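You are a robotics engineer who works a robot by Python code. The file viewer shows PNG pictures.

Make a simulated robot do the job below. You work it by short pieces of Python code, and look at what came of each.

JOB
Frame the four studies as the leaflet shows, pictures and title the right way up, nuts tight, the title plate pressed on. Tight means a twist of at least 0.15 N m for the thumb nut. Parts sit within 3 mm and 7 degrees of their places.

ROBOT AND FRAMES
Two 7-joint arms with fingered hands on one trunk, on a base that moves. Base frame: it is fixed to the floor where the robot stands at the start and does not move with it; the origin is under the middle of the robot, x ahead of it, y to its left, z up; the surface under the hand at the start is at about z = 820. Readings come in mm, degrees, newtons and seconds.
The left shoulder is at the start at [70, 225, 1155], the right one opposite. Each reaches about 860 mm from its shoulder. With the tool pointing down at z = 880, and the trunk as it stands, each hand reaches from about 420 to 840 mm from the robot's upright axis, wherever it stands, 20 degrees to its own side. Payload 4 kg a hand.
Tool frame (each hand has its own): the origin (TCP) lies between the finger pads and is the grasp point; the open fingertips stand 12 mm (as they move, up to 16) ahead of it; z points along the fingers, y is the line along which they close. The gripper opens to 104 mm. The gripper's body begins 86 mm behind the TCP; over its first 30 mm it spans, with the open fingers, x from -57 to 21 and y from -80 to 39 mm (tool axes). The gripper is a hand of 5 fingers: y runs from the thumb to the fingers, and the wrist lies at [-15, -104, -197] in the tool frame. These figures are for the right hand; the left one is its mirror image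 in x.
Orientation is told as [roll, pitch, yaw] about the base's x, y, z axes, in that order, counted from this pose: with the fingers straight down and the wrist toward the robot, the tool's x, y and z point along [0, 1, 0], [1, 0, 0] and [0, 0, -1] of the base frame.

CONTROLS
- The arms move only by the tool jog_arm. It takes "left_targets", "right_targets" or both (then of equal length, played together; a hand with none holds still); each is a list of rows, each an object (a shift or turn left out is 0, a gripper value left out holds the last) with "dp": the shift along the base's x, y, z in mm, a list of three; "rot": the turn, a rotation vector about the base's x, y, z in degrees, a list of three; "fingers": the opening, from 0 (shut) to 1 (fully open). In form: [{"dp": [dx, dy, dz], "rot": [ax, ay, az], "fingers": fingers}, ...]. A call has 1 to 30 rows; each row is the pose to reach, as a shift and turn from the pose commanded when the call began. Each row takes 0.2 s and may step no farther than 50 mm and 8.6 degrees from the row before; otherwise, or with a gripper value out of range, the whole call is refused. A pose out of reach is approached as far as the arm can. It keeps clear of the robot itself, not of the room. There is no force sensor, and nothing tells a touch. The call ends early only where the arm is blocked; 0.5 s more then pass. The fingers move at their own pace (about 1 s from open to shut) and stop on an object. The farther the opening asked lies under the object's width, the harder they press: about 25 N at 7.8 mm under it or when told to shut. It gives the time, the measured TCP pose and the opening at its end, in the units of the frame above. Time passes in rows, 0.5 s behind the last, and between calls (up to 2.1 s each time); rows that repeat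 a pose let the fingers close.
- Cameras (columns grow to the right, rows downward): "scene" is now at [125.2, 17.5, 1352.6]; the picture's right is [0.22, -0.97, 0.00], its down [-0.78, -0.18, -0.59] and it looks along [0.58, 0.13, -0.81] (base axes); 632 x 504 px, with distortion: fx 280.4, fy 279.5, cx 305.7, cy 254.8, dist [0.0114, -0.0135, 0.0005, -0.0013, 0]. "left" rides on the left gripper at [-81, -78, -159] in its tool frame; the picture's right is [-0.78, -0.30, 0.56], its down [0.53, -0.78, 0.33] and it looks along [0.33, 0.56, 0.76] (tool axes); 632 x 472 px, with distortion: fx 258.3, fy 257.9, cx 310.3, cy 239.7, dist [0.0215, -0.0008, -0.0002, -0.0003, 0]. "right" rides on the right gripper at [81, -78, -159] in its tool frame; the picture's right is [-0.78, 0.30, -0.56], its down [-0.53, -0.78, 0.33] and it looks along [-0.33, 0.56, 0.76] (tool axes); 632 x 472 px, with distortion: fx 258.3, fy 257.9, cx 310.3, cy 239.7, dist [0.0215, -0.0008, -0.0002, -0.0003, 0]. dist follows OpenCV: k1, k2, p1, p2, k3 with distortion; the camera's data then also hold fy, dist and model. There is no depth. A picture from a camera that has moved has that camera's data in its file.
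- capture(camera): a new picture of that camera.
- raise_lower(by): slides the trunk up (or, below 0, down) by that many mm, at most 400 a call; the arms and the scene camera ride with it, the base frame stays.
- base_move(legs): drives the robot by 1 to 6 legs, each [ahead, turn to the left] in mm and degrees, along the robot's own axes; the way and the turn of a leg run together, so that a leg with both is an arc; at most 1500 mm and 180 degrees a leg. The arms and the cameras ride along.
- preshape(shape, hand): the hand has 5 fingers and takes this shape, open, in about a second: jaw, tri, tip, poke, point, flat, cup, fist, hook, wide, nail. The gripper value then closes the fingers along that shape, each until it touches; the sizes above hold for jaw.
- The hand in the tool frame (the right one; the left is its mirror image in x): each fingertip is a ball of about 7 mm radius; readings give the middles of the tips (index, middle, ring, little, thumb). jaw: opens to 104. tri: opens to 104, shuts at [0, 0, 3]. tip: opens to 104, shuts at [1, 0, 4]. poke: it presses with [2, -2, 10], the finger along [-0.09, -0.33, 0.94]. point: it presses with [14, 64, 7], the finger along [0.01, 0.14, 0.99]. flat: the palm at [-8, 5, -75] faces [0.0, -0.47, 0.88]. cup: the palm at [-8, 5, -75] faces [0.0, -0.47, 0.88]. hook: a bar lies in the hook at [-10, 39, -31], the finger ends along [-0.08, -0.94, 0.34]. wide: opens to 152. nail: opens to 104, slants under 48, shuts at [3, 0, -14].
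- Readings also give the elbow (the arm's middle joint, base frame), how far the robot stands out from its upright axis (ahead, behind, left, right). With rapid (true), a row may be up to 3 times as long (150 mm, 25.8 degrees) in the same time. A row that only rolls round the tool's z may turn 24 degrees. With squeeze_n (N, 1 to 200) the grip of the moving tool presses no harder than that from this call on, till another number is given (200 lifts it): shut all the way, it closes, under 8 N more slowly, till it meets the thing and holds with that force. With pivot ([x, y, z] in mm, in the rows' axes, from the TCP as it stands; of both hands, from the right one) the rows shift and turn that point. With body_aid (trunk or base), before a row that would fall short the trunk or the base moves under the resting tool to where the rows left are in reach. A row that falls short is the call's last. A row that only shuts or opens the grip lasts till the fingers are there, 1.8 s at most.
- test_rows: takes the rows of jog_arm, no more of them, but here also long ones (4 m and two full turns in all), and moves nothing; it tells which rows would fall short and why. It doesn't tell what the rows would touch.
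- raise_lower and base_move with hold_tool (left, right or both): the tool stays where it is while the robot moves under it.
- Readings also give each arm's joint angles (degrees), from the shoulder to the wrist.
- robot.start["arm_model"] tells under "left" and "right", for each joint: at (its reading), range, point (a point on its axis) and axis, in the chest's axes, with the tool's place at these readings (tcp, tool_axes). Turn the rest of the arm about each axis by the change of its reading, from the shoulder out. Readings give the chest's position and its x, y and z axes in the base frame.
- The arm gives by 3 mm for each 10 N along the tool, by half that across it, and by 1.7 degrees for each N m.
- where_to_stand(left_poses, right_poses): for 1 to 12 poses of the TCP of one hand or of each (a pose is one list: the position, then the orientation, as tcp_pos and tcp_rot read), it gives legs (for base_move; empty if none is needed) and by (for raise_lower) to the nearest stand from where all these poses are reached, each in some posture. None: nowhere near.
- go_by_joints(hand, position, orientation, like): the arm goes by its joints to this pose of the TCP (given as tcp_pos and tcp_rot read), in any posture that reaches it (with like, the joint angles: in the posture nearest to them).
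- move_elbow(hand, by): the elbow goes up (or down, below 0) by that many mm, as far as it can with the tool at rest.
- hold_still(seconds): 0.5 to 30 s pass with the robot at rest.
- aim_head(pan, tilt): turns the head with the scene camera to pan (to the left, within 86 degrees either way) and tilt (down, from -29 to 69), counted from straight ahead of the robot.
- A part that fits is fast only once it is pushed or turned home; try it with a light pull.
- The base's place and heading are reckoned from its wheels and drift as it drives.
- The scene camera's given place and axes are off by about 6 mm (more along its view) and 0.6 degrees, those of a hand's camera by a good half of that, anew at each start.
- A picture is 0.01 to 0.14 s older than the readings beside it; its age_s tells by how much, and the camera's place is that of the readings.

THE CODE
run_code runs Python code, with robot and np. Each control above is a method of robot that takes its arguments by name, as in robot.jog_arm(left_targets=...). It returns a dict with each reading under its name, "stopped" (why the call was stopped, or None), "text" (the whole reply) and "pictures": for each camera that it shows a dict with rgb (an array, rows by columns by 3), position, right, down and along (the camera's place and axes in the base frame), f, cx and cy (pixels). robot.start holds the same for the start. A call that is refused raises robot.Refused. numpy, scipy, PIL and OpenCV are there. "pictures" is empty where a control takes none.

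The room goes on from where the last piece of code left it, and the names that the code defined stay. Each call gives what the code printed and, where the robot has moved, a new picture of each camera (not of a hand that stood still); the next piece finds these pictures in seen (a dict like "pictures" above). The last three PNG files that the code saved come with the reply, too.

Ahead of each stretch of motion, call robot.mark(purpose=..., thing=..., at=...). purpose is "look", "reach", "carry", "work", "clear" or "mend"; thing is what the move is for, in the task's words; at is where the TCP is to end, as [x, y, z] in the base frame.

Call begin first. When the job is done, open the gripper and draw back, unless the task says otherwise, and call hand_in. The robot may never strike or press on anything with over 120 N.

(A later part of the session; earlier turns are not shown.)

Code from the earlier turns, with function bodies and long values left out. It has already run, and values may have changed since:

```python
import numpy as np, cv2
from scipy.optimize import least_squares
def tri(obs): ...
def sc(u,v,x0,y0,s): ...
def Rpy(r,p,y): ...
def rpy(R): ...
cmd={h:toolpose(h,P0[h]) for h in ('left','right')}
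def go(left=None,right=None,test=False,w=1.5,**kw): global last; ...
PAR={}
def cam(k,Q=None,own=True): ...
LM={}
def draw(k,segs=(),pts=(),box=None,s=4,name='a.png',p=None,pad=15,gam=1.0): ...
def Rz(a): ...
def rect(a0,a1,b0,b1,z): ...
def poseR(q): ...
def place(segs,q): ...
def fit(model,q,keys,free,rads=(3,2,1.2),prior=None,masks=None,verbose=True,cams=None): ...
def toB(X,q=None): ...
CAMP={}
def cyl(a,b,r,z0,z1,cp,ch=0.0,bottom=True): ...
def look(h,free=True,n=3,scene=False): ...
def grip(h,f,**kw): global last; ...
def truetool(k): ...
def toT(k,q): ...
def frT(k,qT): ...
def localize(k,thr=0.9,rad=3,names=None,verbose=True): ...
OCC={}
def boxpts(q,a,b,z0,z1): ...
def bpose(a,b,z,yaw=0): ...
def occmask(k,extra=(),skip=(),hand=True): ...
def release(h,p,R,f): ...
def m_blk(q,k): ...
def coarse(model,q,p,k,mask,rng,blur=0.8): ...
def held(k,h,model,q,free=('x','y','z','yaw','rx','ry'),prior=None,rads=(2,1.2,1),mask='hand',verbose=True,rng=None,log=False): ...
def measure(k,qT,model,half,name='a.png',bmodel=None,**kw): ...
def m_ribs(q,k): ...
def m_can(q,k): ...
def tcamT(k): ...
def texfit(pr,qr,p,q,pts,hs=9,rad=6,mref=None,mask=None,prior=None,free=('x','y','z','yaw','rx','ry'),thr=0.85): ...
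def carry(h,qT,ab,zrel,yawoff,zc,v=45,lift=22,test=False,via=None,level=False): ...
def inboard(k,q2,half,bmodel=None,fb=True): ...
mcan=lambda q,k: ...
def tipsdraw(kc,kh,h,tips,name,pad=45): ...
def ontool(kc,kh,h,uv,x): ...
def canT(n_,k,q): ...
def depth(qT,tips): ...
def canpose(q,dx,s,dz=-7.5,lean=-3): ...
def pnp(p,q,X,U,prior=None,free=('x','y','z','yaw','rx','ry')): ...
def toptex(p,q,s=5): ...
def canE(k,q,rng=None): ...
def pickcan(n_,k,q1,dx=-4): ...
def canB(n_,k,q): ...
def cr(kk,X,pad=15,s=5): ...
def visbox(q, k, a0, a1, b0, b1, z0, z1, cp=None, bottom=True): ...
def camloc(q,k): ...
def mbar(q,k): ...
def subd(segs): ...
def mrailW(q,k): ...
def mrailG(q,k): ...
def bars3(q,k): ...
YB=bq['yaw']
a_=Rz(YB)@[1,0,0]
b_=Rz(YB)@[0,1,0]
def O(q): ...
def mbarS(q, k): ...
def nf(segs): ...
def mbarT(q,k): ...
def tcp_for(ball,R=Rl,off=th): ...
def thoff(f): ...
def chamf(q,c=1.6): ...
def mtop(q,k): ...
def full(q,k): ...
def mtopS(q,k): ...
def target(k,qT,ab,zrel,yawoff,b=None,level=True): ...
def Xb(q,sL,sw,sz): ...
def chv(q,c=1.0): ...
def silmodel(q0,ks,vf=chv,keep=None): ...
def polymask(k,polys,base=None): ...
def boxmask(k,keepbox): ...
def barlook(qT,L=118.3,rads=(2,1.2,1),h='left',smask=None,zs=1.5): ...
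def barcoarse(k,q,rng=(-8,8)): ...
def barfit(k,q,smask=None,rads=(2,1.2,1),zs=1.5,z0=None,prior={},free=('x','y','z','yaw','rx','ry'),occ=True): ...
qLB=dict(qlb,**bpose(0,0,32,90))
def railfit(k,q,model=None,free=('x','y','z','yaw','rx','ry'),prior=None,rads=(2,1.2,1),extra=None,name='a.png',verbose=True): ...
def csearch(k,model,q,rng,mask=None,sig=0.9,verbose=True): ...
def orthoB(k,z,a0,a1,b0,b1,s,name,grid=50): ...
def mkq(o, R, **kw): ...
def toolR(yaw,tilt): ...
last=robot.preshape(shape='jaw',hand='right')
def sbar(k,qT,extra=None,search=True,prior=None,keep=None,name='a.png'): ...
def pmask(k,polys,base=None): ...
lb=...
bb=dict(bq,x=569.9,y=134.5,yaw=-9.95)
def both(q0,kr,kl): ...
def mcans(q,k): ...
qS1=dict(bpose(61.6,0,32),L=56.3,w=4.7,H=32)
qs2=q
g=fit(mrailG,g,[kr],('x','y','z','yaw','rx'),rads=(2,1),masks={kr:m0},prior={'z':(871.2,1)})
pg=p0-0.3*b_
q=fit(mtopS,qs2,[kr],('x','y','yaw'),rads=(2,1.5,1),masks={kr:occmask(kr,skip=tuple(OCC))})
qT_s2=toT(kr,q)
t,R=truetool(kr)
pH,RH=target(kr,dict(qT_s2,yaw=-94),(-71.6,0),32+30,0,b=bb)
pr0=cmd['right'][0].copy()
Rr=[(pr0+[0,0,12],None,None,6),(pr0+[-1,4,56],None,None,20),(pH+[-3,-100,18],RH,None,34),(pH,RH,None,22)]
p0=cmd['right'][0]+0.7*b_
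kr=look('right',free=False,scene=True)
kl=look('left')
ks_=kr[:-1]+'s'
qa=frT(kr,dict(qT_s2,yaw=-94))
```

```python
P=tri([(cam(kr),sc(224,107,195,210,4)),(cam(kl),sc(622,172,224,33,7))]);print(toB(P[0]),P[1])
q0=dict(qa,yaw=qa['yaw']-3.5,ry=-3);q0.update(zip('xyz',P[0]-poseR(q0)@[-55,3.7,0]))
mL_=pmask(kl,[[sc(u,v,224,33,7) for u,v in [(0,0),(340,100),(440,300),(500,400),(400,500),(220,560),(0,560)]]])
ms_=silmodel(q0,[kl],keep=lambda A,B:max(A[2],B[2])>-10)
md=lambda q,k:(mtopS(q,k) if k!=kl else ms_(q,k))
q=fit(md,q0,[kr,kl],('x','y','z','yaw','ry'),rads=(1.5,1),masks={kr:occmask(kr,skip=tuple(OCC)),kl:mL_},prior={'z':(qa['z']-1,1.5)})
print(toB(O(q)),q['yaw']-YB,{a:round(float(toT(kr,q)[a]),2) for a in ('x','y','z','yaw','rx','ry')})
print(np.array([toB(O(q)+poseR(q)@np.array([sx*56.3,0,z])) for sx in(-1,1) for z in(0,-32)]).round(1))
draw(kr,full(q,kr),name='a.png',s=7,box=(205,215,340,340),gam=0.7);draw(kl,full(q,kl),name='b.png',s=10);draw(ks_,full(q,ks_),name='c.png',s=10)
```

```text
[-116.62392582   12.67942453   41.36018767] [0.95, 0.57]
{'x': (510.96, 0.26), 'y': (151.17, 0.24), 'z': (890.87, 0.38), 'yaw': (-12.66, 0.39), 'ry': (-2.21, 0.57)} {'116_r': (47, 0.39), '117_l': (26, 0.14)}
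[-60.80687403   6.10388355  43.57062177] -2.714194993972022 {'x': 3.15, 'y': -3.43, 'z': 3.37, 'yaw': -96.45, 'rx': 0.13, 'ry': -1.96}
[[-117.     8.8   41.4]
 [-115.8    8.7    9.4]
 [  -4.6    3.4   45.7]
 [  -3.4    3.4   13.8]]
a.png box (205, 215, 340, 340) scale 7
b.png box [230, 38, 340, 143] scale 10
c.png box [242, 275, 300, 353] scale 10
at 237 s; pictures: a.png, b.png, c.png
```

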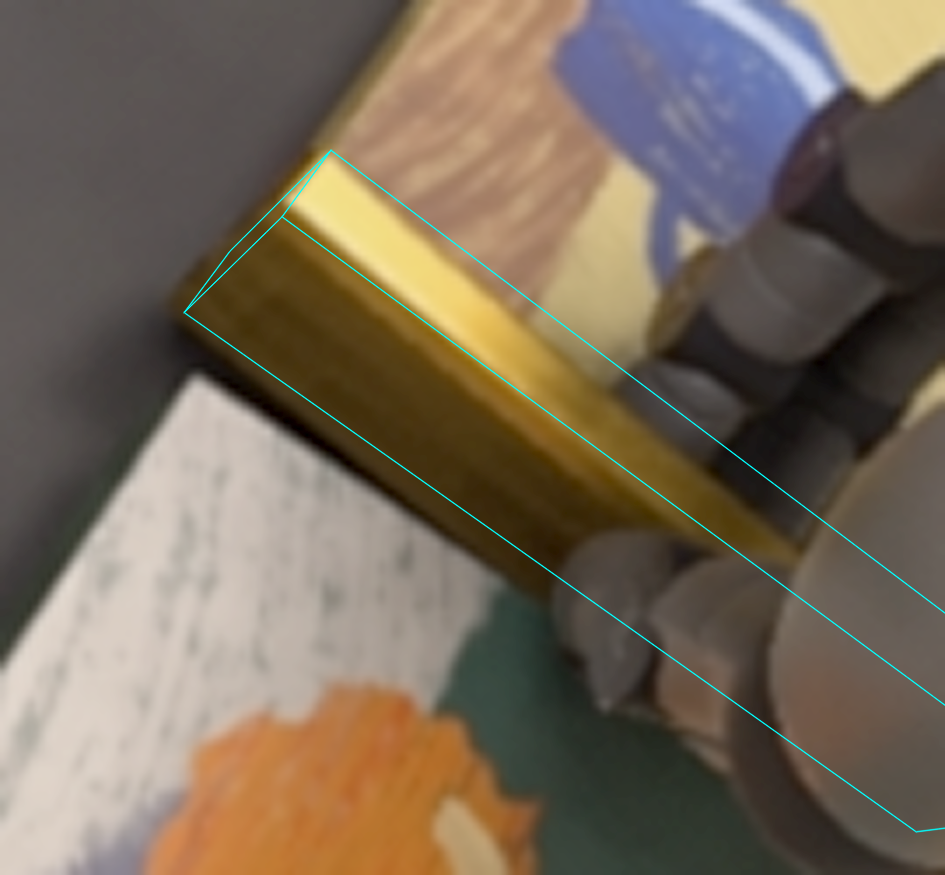

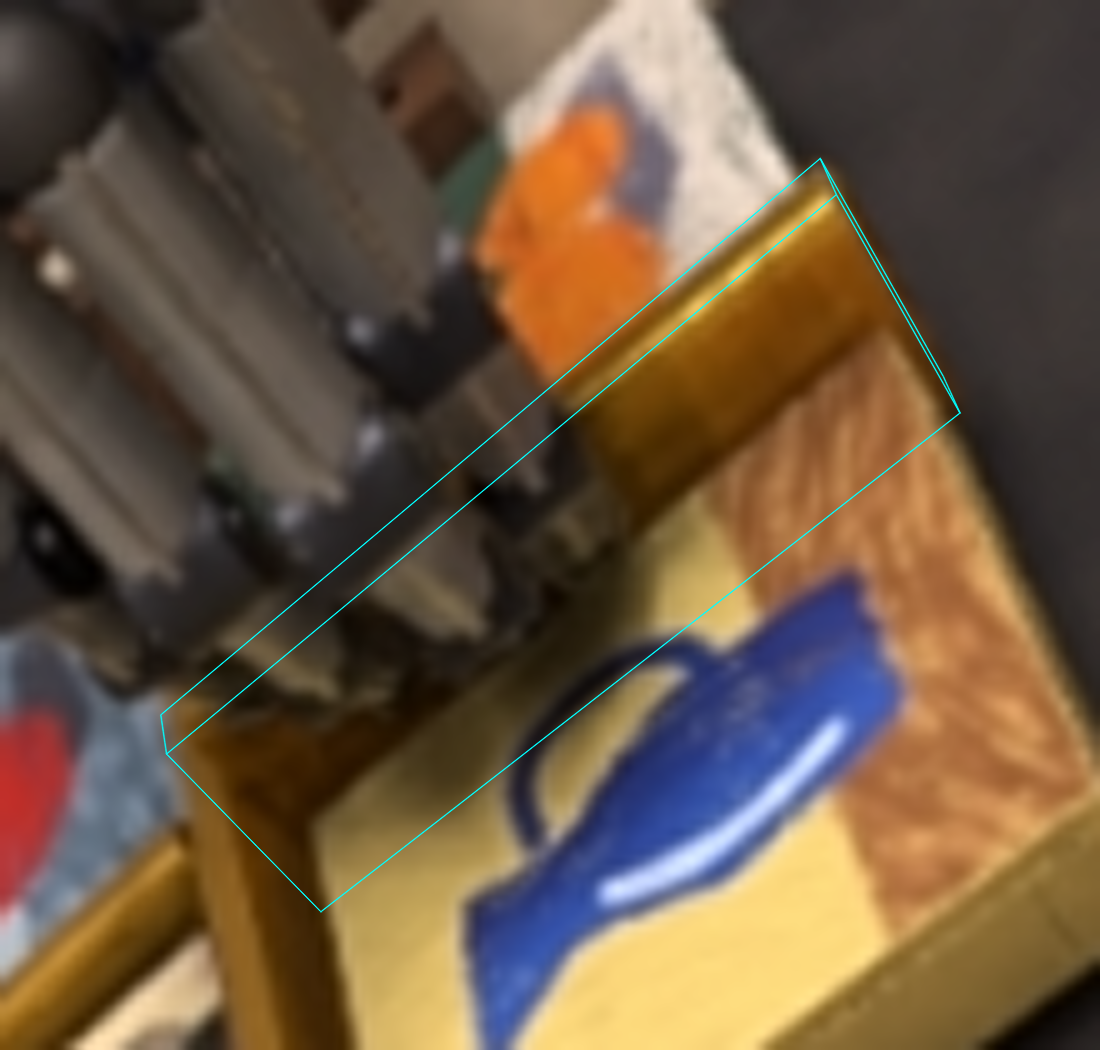

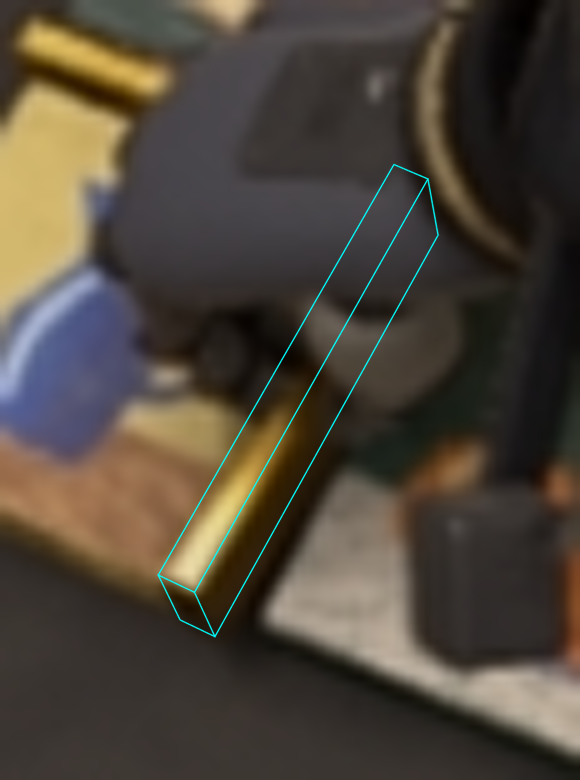

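```python
def mfix(q,k):
    c=camloc(q,k)
    s=subd(rect(-184,150,-150,150,0))
    for a in(-133,133):
        for b in(-133,133): s+=list(cyl(a,b,2.85,1,38,c,0,False))[:2] if False else studs(a,b,c)
    return s
def studs(a,b,c,z0=1.0,z1=37,r=2.95):
    d=np.array([c[0]-a,c[1]-b]);d/=np.linalg.norm(d);n=np.array([-d[1],d[0]])*r
    return [(np.array([a+s*n[0],b+s*n[1],z0]),np.array([a+s*n[0],b+s*n[1],z1])) for s in(-1,1)]
COFF={(60,60):(0,0,0),(60,-60):(0,0,0),(-60,-60):(0,0,0),(-60,60):(0,0,0)}
def mcans(q,k):
    s=[]
    for i,(a,b) in enumerate(COFF):
        da,db,dy=[q.get(f'c{i}{n}',0) for n in 'aby'];R=Rz(dy)
        s+=subd([(R@A+[a+da,b+db,23.3+q.get('cz',0)],R@B+[a+da,b+db,23.3+q.get('cz',0)]) for A,B in rect(-51.1,51.1,-51.1,51.1,0)])
    return s
def mall(q,k): return mfix(q,k)+mcans(q,k)
BB=dict(bb,rx=0,ry=0)
def vismask(k,extra=(),hand=True):
    # occluders: standing parts only
    return occmask(k,list(extra),skip=tuple(x for x in OCC if x[0] in 'bc' or x=='r1'),hand=hand)
def locB(k,extra=(),model=None,rads=(2.5,1.5,1),mask=None,apply=True,verbose=True):
    model=model or mall
    m=vismask(k,extra,hand=k[-1]!='s') if mask is None else mask
    q=fit(model,BB,[k],('x','y','z','yaw','rx','ry'),rads=rads,masks={k:m},prior={'x':(BB['x'],1.5),'y':(BB['y'],1.5),'z':(BB['z'],1.0),'rx':(0,0.12),'ry':(0,0.12),'yaw':(BB['yaw'],0.2)},verbose=verbose)
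    if apply:
        Xl=np.array([[a,b,z] for a in(-150,-50,50,150) for b in(-150,-50,50,150) for z in(0,40)],float)
        X0=O(BB)+Xl@poseR(BB).T;X1=O(q)+Xl@poseR(q).T;p=cam(k)
        loc=lambda p,X:(X-p['position'])@np.c_[p['right'],p['down'],p['along']]
        tg=loc(p,X1);ns=[f'{k}{b}{i}' for b in 'tr' for i in range(3)]
        def res(x): Q=dict(PAR);Q.update(zip(ns,x));return (loc(cam(k,Q),X0)-tg).ravel()
        so=least_squares(res,[PAR.get(n,0) for n in ns]);PAR.update(zip(ns,so.x));CAMP.pop(k,None)
    return q
print(cam(kr).keys())
locB(kr,[boxpts(q,60,9,-32,2)],apply=False)
draw(kr,list(place(mall(BB,kr),BB)),name='a.png',s=2,box=(0,0,632,472),gam=0.7)
```

```text
dict_keys(['position', 'right', 'down', 'along', 'f', 'cx', 'cy', 'fy', 'dist', 'model', 'age_s', 'rgb', '_R'])
{'x': (568.78, 0.03), 'y': (135.34, 0.07), 'z': (848.57, 0.05), 'yaw': (-9.86, 0.02), 'rx': (-0.36, 0.04), 'ry': (-0.13, 0.02)} {'116_r': (390, 0.21)}
a.png box (0, 0, 632, 472) scale 2
at 237 s; pictures: a.png
```

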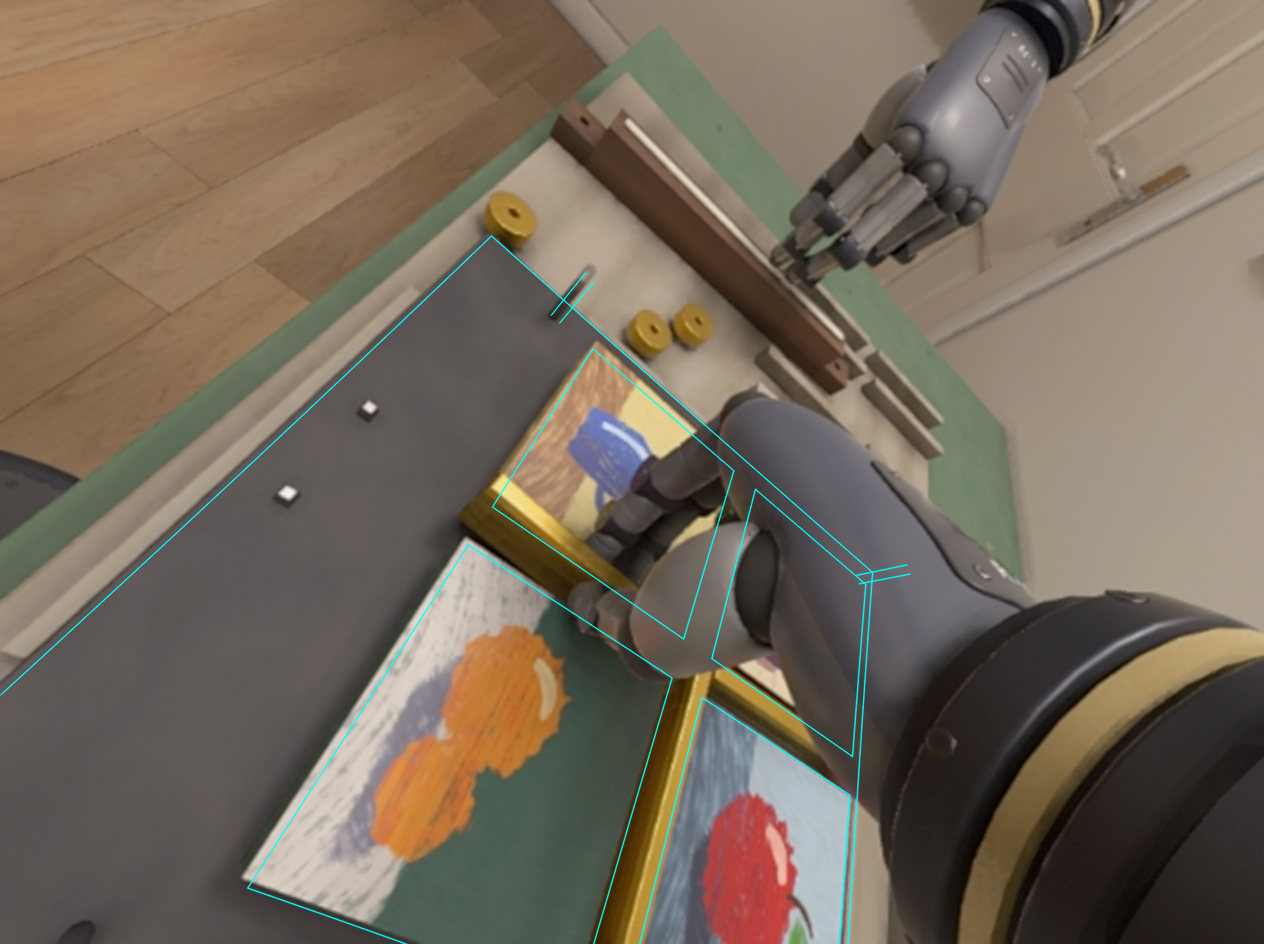

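```python
locB(kr,[boxpts(q,60,9,-32,2)])
P=tri([(cam(kr),sc(224,107,195,210,4)),(cam(kl),sc(624,178,224,33,7))]);print(toB(P[0]),P[1])
best=[]
for ry in (0,-2,-4):
  for dy in (-2,-4):
    q0=dict(frT(kr,dict(qT_s2,yaw=-94+dy)),ry=ry)
    q0=csearch(kr,mtopS,q0,dict(u=(4,0.7),v=(3,0.5),yaw=(2,0.5)),verbose=False)
    q1=fit(md,q0,[kr,kl],('x','y','z','yaw','ry'),rads=(1.2,1),masks={kr:occmask(kr,skip=tuple(OCC)),kl:mL_},prior={'z':(q0['z'],1.0)})
    print(np.array([toB(O(q1)+poseR(q1)@np.array([sx*56.3,0,0])) for sx in(-1,1)]).round(1).tolist());best.append(q1)
```

```text
{'x': (568.78, 0.03), 'y': (135.34, 0.07), 'z': (848.57, 0.05), 'yaw': (-9.86, 0.02), 'rx': (-0.36, 0.04), 'ry': (-0.13, 0.02)} {'116_r': (390, 0.21)}
[-115.8049075    12.11835419   40.16360439] [0.13, 0.08]
{'x': (510.01, 0.24), 'y': (147.46, 0.17), 'z': (889.69, 0.3), 'yaw': (-16.5, 0.3), 'ry': (-1.47, 0.48)} {'116_r': (67, 0.17), '117_l': (27, 0.17)}
[[-117.0, 8.7, 40.9], [-5.2, -4.1, 43.8]]
{'x': (510.08, 0.24), 'y': (147.45, 0.17), 'z': (889.67, 0.3), 'yaw': (-16.47, 0.3), 'ry': (-1.43, 0.48)} {'116_r': (67, 0.18), '117_l': (28, 0.17)}
[[-117.0, 8.7, 41.0], [-5.1, -4.1, 43.8]]
{'x': (509.57, 0.15), 'y': (147.75, 0.18), 'z': (889.65, 0.3), 'yaw': (-16.23, 0.29), 'ry': (-1.47, 0.47)} {'116_r': (63, 0.16), '117_l': (24, 0.09)}
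[[-117.5, 8.6, 40.9], [-5.6, -3.7, 43.8]]
{'x': (510.05, 0.22), 'y': (147.46, 0.17), 'z': (889.67, 0.3), 'yaw': (-16.46, 0.29), 'ry': (-1.42, 0.47)} {'116_r': (67, 0.18), '117_l': (27, 0.08)}
[[-117.0, 8.7, 41.0], [-5.1, -4.1, 43.8]]
{'x': (510.06, 0.17), 'y': (148.6, 0.18), 'z': (887.96, 0.31), 'yaw': (-15.45, 0.34), 'ry': (-2.55, 0.47)} {'116_r': (58, 0.42), '117_l': (26, 0.13)}
[[-117.2, 8.8, 38.2], [-5.3, -2.0, 43.2]]
{'x': (510.01, 0.16), 'y': (148.43, 0.16), 'z': (888.07, 0.28), 'yaw': (-16.82, 0.28), 'ry': (-2.21, 0.43)} {'116_r': (67, 0.18), '117_l': (28, 0.15)}
[[-117.1, 10.0, 38.6], [-5.4, -3.5, 42.9]]
at 237 s; pictures: none, as the robot has not moved
```

```python
q=best[1];qT_s2=toT(kr,q)
dR=Rz(5.5);t,R=truetool(kr)
go(right=[(cmd['right'][0]-1.7*b_-0.5*a_,dR@cmd['right'][1],None,1.5)],w=0.3)
kr=look('right',free=False,scene=True);kl=look('left');localize(kl);ks_=kr[:-1]+'s';localize(ks_,verbose=False)
q0=frT(kr,qT_s2);locB(kr,[boxpts(q0,60,9,-32,2)]);q0=frT(kr,qT_s2)
q0=csearch(kr,mtopS,q0,dict(u=(3,0.7),v=(3,0.5),yaw=(7,0.5)))
ms_=silmodel(q0,[kl],keep=lambda A,B:max(A[2],B[2])>-10)
q=fit(md,q0,[kr,kl],('x','y','z','yaw','ry'),rads=(1.5,1),masks={kr:occmask(kr,skip=tuple(OCC)),kl:mL_},prior={'z':(q0['z'],1.0)})
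print(np.array([toB(O(q)+poseR(q)@np.array([sx*56.3,0,0])) for sx in(-1,1)]).round(1).tolist())
draw(kr,full(q,kr),name='a.png',s=7,box=(205,215,340,340),gam=0.7);draw(kl,full(q,kl),name='b.png',s=10);draw(ks_,full(q,ks_),name='c.png',s=10)
```

```text
right cmd [507.2 147.  886.2] [-0.1  0.1 89.4] read [506.3, 146.3, 886.4] [-0.4, 0.2, 89.3] grip 2.0 q [59.0, 9.4, -94.4, 92.0, 61.4, -45.7, -4.9] t 237.9
118_r tool [506.67 146.16 885.89] [-0.27  0.15 89.28] cmd-meas [0.52 0.85 0.31] [0.01 0.2  0.14] tips [[4.2, 8.9, 3.4], [-11.2, 7.2, 3.7], [-28.4, 3.9, -0.9], [-43.2, 4.8, -12.1], [0.9, -11.6, 2.4]] w 2.0
119_l tool [583.72 429.95 905.24] [  0.21   0.05 -96.28] cmd-meas [ 0.06 -3.11  0.75] [-0.2   0.29  0.3 ] tips [[-8.2, 30.2, 3.8], [7.7, 31.3, 4.3], [25.4, -7.2, -56.1], [36.4, -8.5, -62.1], [0.7, -30.8, 3.0]] w 46.6
119_l loc [ 0.46 -0.37 -0.1   0.04 -0.    0.04] [0.37 0.42 0.65] ['n1', 'h4', 'lf0', 'lf1', 'lf2', 'lf3', 'lf4', 'lf5', 'lf6', 'lf9'] 0.09
{'x': (568.93, 0.04), 'y': (135.36, 0.05), 'z': (847.78, 0.06), 'yaw': (-9.42, 0.02), 'rx': (-0.84, 0.04), 'ry': (0.07, 0.02)} {'118_r': (381, 0.33)}
coarse {'u': np.float64(-1.6), 'v': np.float64(-0.5), 'yaw': np.float64(-2.5)}
{'x': (507.83, 0.18), 'y': (145.17, 0.17), 'z': (889.1, 0.27), 'yaw': (-14.54, 0.31), 'ry': (-2.03, 0.46)} {'118_r': (62, 0.21), '119_l': (25, 0.12)}
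[[-118.9, 4.1, 39.8], [-6.8, -4.8, 43.8]]
a.png box (205, 215, 340, 340) scale 7
b.png box [232, 36, 341, 140] scale 10
c.png box [243, 278, 302, 354] scale 10
at 238 s; pictures: scene, right, a.png, b.png, c.png
```

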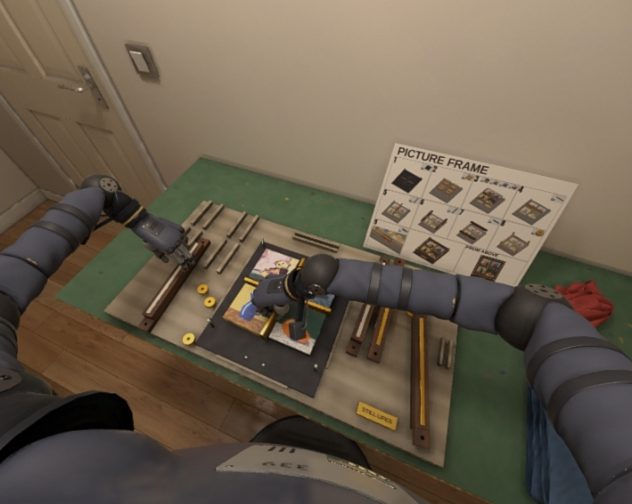

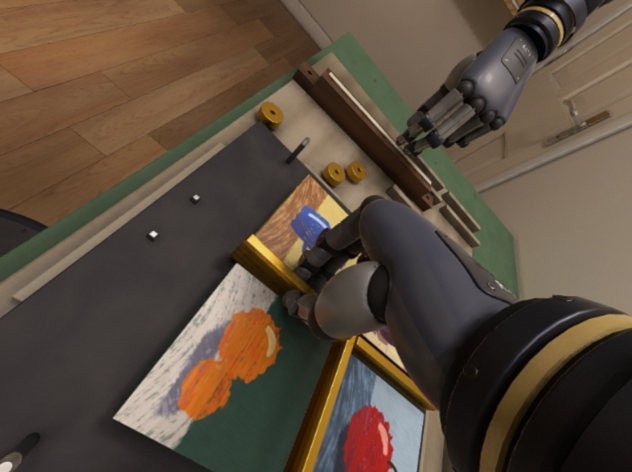

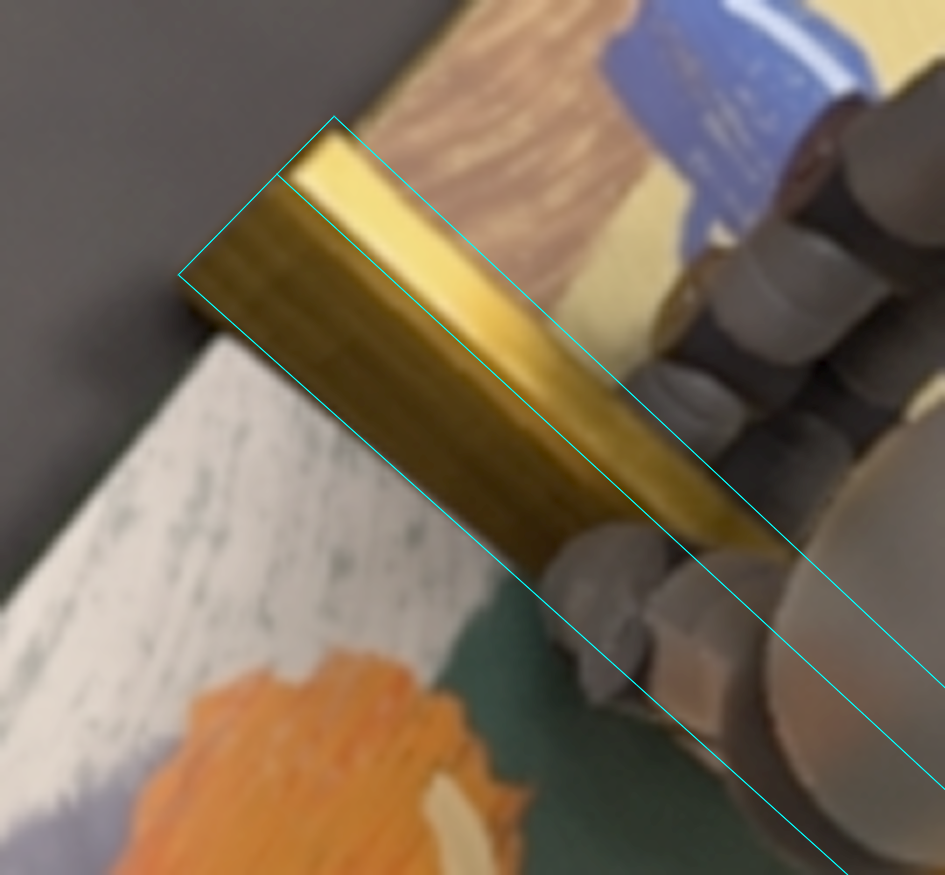

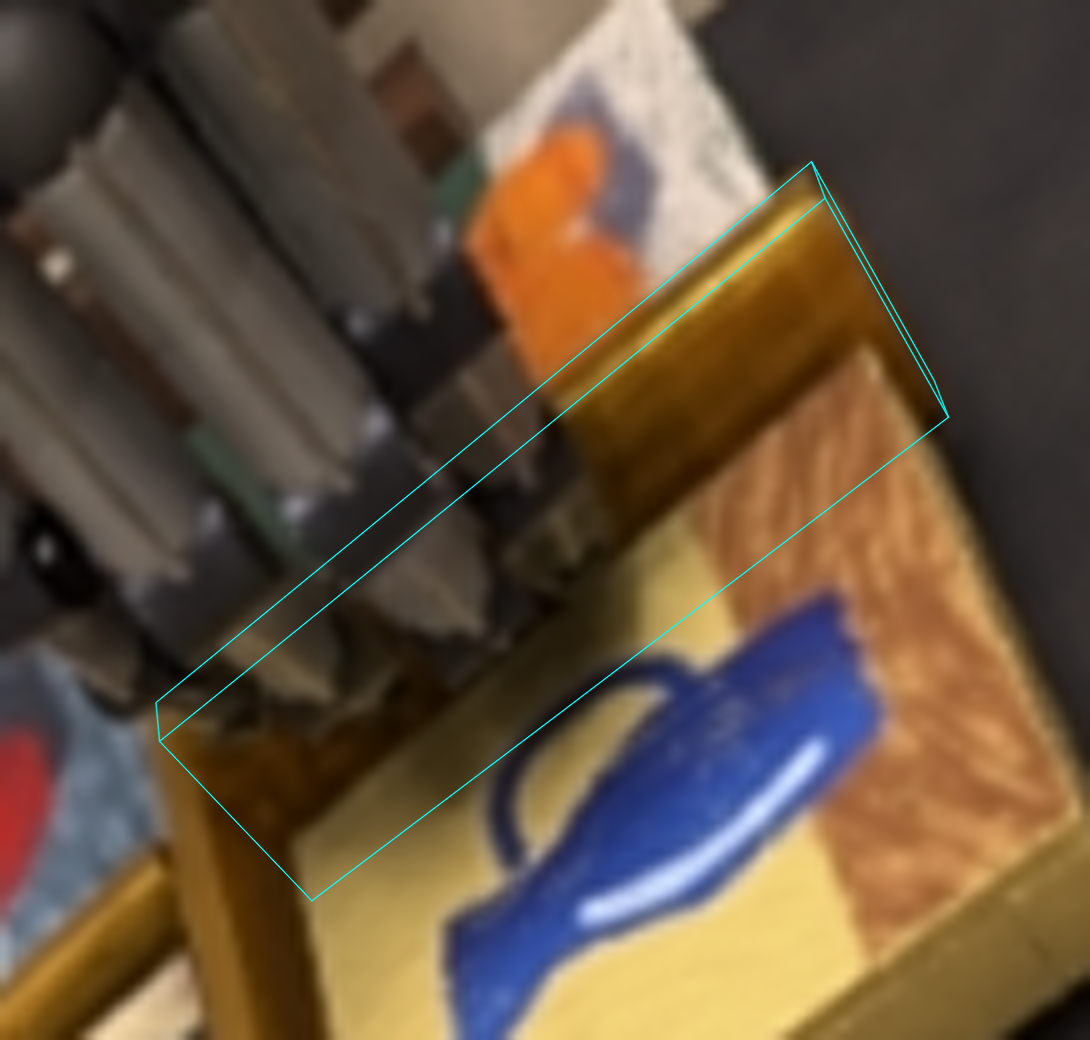

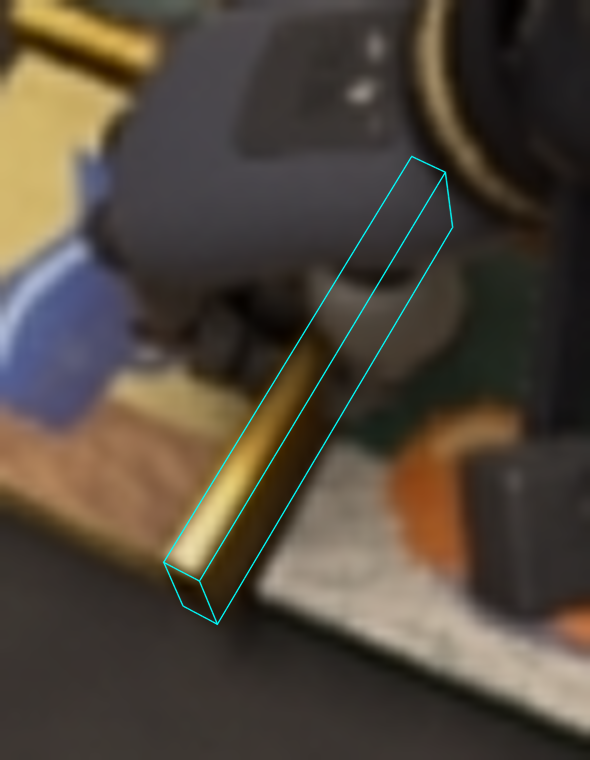

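```python
qT_s2=toT(kr,q)
go(right=[(cmd['right'][0]+0.8*b_+0.5*a_,Rz(4.3)@cmd['right'][1],None,1.5)],w=0.3)
kr=look('right',free=False,scene=True);kl=look('left');localize(kl);ks_=kr[:-1]+'s';localize(ks_,verbose=False)
q0=frT(kr,qT_s2);locB(kr,[boxpts(q0,60,9,-32,2)]);q0=frT(kr,qT_s2)
q0=csearch(kr,mtopS,q0,dict(u=(3,0.7),v=(3,0.5),yaw=(7,0.5)))
ms_=silmodel(q0,[kl],keep=lambda A,B:max(A[2],B[2])>-10)
q=fit(md,q0,[kr,kl],('x','y','z','yaw','ry'),rads=(1.5,1),masks={kr:occmask(kr,skip=tuple(OCC)),kl:mL_},prior={'z':(q0['z'],1.0)})
print(np.array([toB(O(q)+poseR(q)@np.array([sx*56.3,0,0])) for sx in(-1,1)]).round(1).tolist())
draw(kr,full(q,kr),name='a.png',s=7,box=(205,215,340,340),gam=0.7);draw(kl,full(q,kl),name='b.png',s=10);draw(ks_,full(q,ks_),name='c.png',s=10)
```

```text
right cmd [507.8 147.7 886.2] [-0.1  0.1 93.7] read [506.8, 147.3, 886.7] [0.0, 0.3, 93.9] grip 2.0 q [60.0, 8.7, -94.8, 90.0, 67.6, -45.4, -12.7] t 238.4
120_r tool [506.75 147.73 887.07] [ 0.09  0.22 93.75] cmd-meas [ 1.08 -0.02 -0.87] [ 0.08 -0.16 -0.03] tips [[4.2, 8.9, 3.4], [-11.2, 7.2, 3.7], [-26.9, 4.0, -1.4], [-43.2, 4.8, -12.1], [0.9, -11.6, 2.4]] w 2.0
121_l tool [584.19 429.87 904.36] [  0.12   0.08 -96.2 ] cmd-meas [-0.4  -3.03  1.63] [-0.24  0.2   0.22] tips [[-8.2, 30.2, 3.8], [7.7, 31.3, 4.3], [25.4, -7.2, -56.1], [36.4, -8.5, -62.1], [0.7, -30.8, 3.0]] w 46.6
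121_l loc [ 0.07 -0.24  0.59 -0.02 -0.05 -0.04] [0.36 0.42 0.65] ['n1', 'lf0', 'lf1', 'lf2', 'lf3', 'lf4', 'lf5', 'lf6', 'lf7'] 0.09
{'x': (569.32, 0.04), 'y': (135.18, 0.09), 'z': (848.63, 0.06), 'yaw': (-9.86, 0.03), 'rx': (-0.09, 0.04), 'ry': (-0.23, 0.03)} {'120_r': (332, 0.17)}
coarse {'u': np.float64(-0.2), 'v': np.float64(0.0), 'yaw': np.float64(1.0)}
{'x': (508.12, 0.17), 'y': (147.1, 0.18), 'z': (889.6, 0.31), 'yaw': (-9.07, 0.31), 'ry': (-1.55, 0.48)} {'120_r': (63, 0.19), '121_l': (27, 0.13)}
[[-119.2, 0.7, 40.8], [-6.6, 2.5, 43.8]]
a.png box (205, 215, 340, 340) scale 7
b.png box [232, 34, 340, 143] scale 10
c.png box [245, 277, 300, 355] scale 10
at 238 s; pictures: scene, right, a.png, b.png, c.png
```

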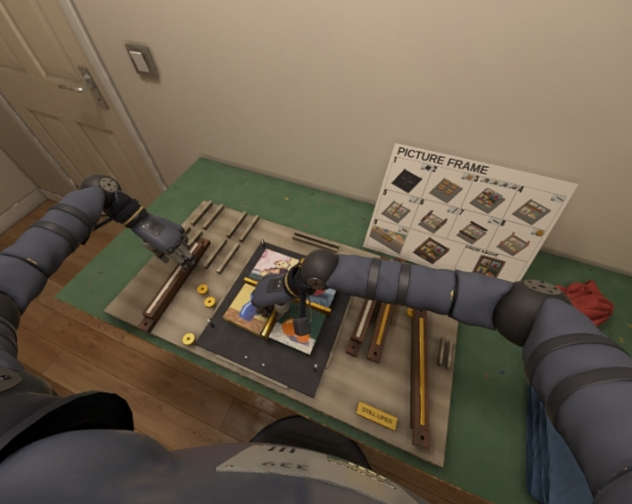

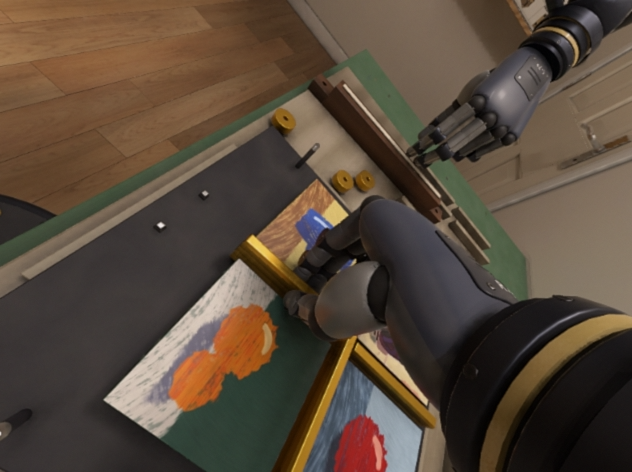

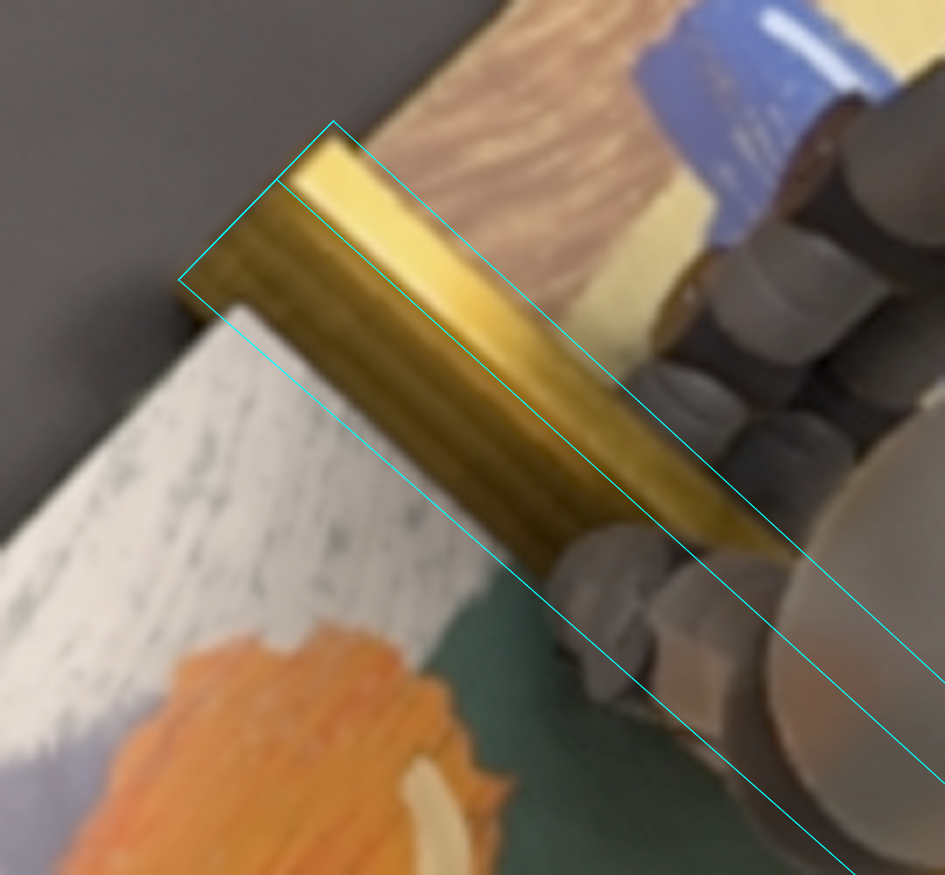

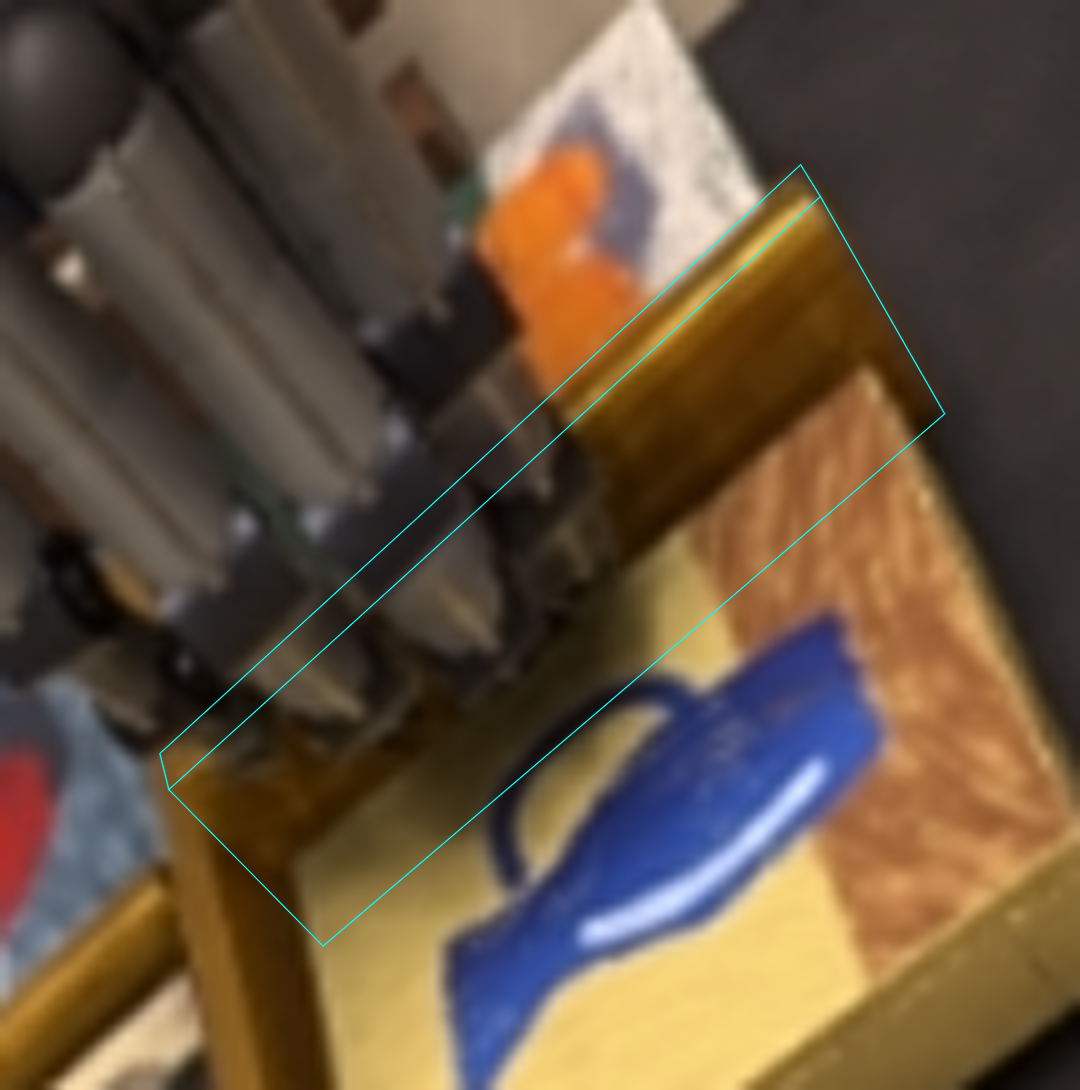

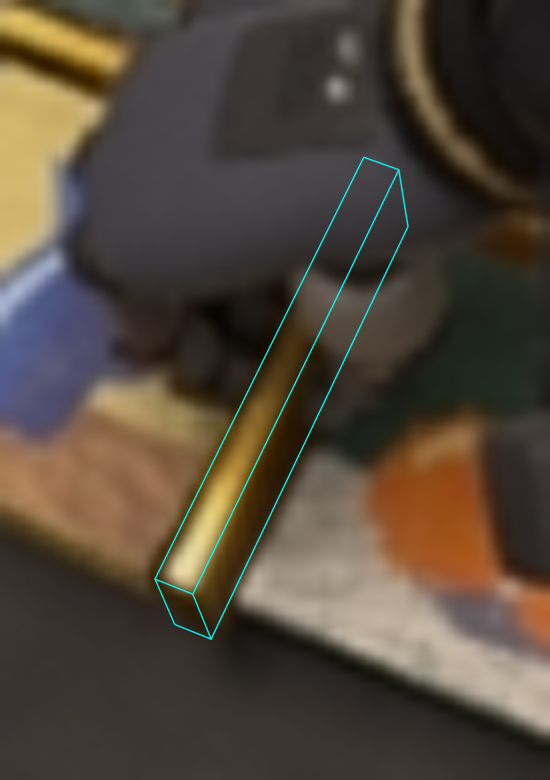

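```python
p0=cmd['right'][0]+0.9*a_-0.5*b_+[0,0,-1.3]
go(right=[(p0,None,None,2)],w=0.3)
robot.mark(purpose='clear',thing='second short gold bar',at=[float(v) for v in p0+[0,0,40]])
grip('right',0.17)
go(right=[(p0+[0,0,20],None,0.3,10),(p0+[10,-25,55],Rpy(0,0,82),0.45,25)],w=0.8)
kr=look('right',scene=True);kl=look('left');localize(kl);ks_=kr[:-1]+'s';localize(ks_,verbose=False)
qS2=dict(bpose(-61.6,0,32),L=56.3,w=4.7,H=32);OCC['s2']=boxpts(qS2,57,5.5,-32,0)
locB(kr)
segs=sum([list(place(mtopS(x,0),x)) for x in (qLB,qS1,qS2)],[])
draw(kr,segs,name='a.png',s=4);draw(kl,segs,name='b.png',s=7)
```

```text
right cmd [508.6 147.1 884.9] [-0.1  0.1 93.7] read [508.5, 147.0, 886.4] [0.0, 0.3, 93.9] grip 2.0 q [59.9, 8.7, -94.7, 89.8, 67.8, -45.3, -13.0] t 238.8
right grip 21.3 [[7.0, 18.0, 3.6], [-11.4, 16.3, 4.5], [-27.2, 16.2, 0.1], [-43.0, 17.4, -11.2], [-0.5, -19.0, 2.9]] [508.7, 147.2, 885.8] None t 240.3
right cmd [518.6 122.1 939.9] [ 0.  0. 82.] read [518.5, 123.5, 940.4] [0.0, -0.1, 82.0] grip 45.5 q [63.2, 14.8, -91.2, 101.7, 58.5, -50.6, 7.4] t 241.8
122_r tool [518.86 121.7  939.86] [ 0.01 -0.13 81.82] cmd-meas [-0.24  0.36  0.04] [-0.13  0.01  0.18] tips [[5.9, 30.5, 3.9], [-11.0, 29.4, 4.2], [-27.1, 31.8, 0.2], [-42.8, 32.0, -12.6], [0.0, -31.2, 4.3]] w 45.5
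123_l tool [584.01 429.87 904.47] [  0.12   0.08 -96.19] cmd-meas [-0.23 -3.03  1.52] [-0.24  0.2   0.21] tips [[-8.2, 30.2, 3.8], [7.7, 31.3, 4.3], [25.4, -7.2, -56.1], [36.4, -8.5, -62.1], [0.7, -30.8, 3.0]] w 46.6
123_l loc [ 0.02 -0.39  0.45 -0.01 -0.08 -0.04] [0.35 0.37 0.59] ['n1', 'h5', 'h6', 'lf0', 'lf1', 'lf2', 'lf3', 'lf4', 'lf5', 'lf6', 'lf7'] 0.11
{'x': (568.45, 0.03), 'y': (134.84, 0.04), 'z': (846.22, 0.06), 'yaw': (-10.01, 0.02), 'rx': (0.05, 0.04), 'ry': (0.05, 0.03)} {'122_r': (481, 0.13)}
a.png box [194, 206, 401, 457] scale 4
b.png box [184, 42, 330, 189] scale 7
at 242 s; pictures: scene, right, a.png, b.png
```

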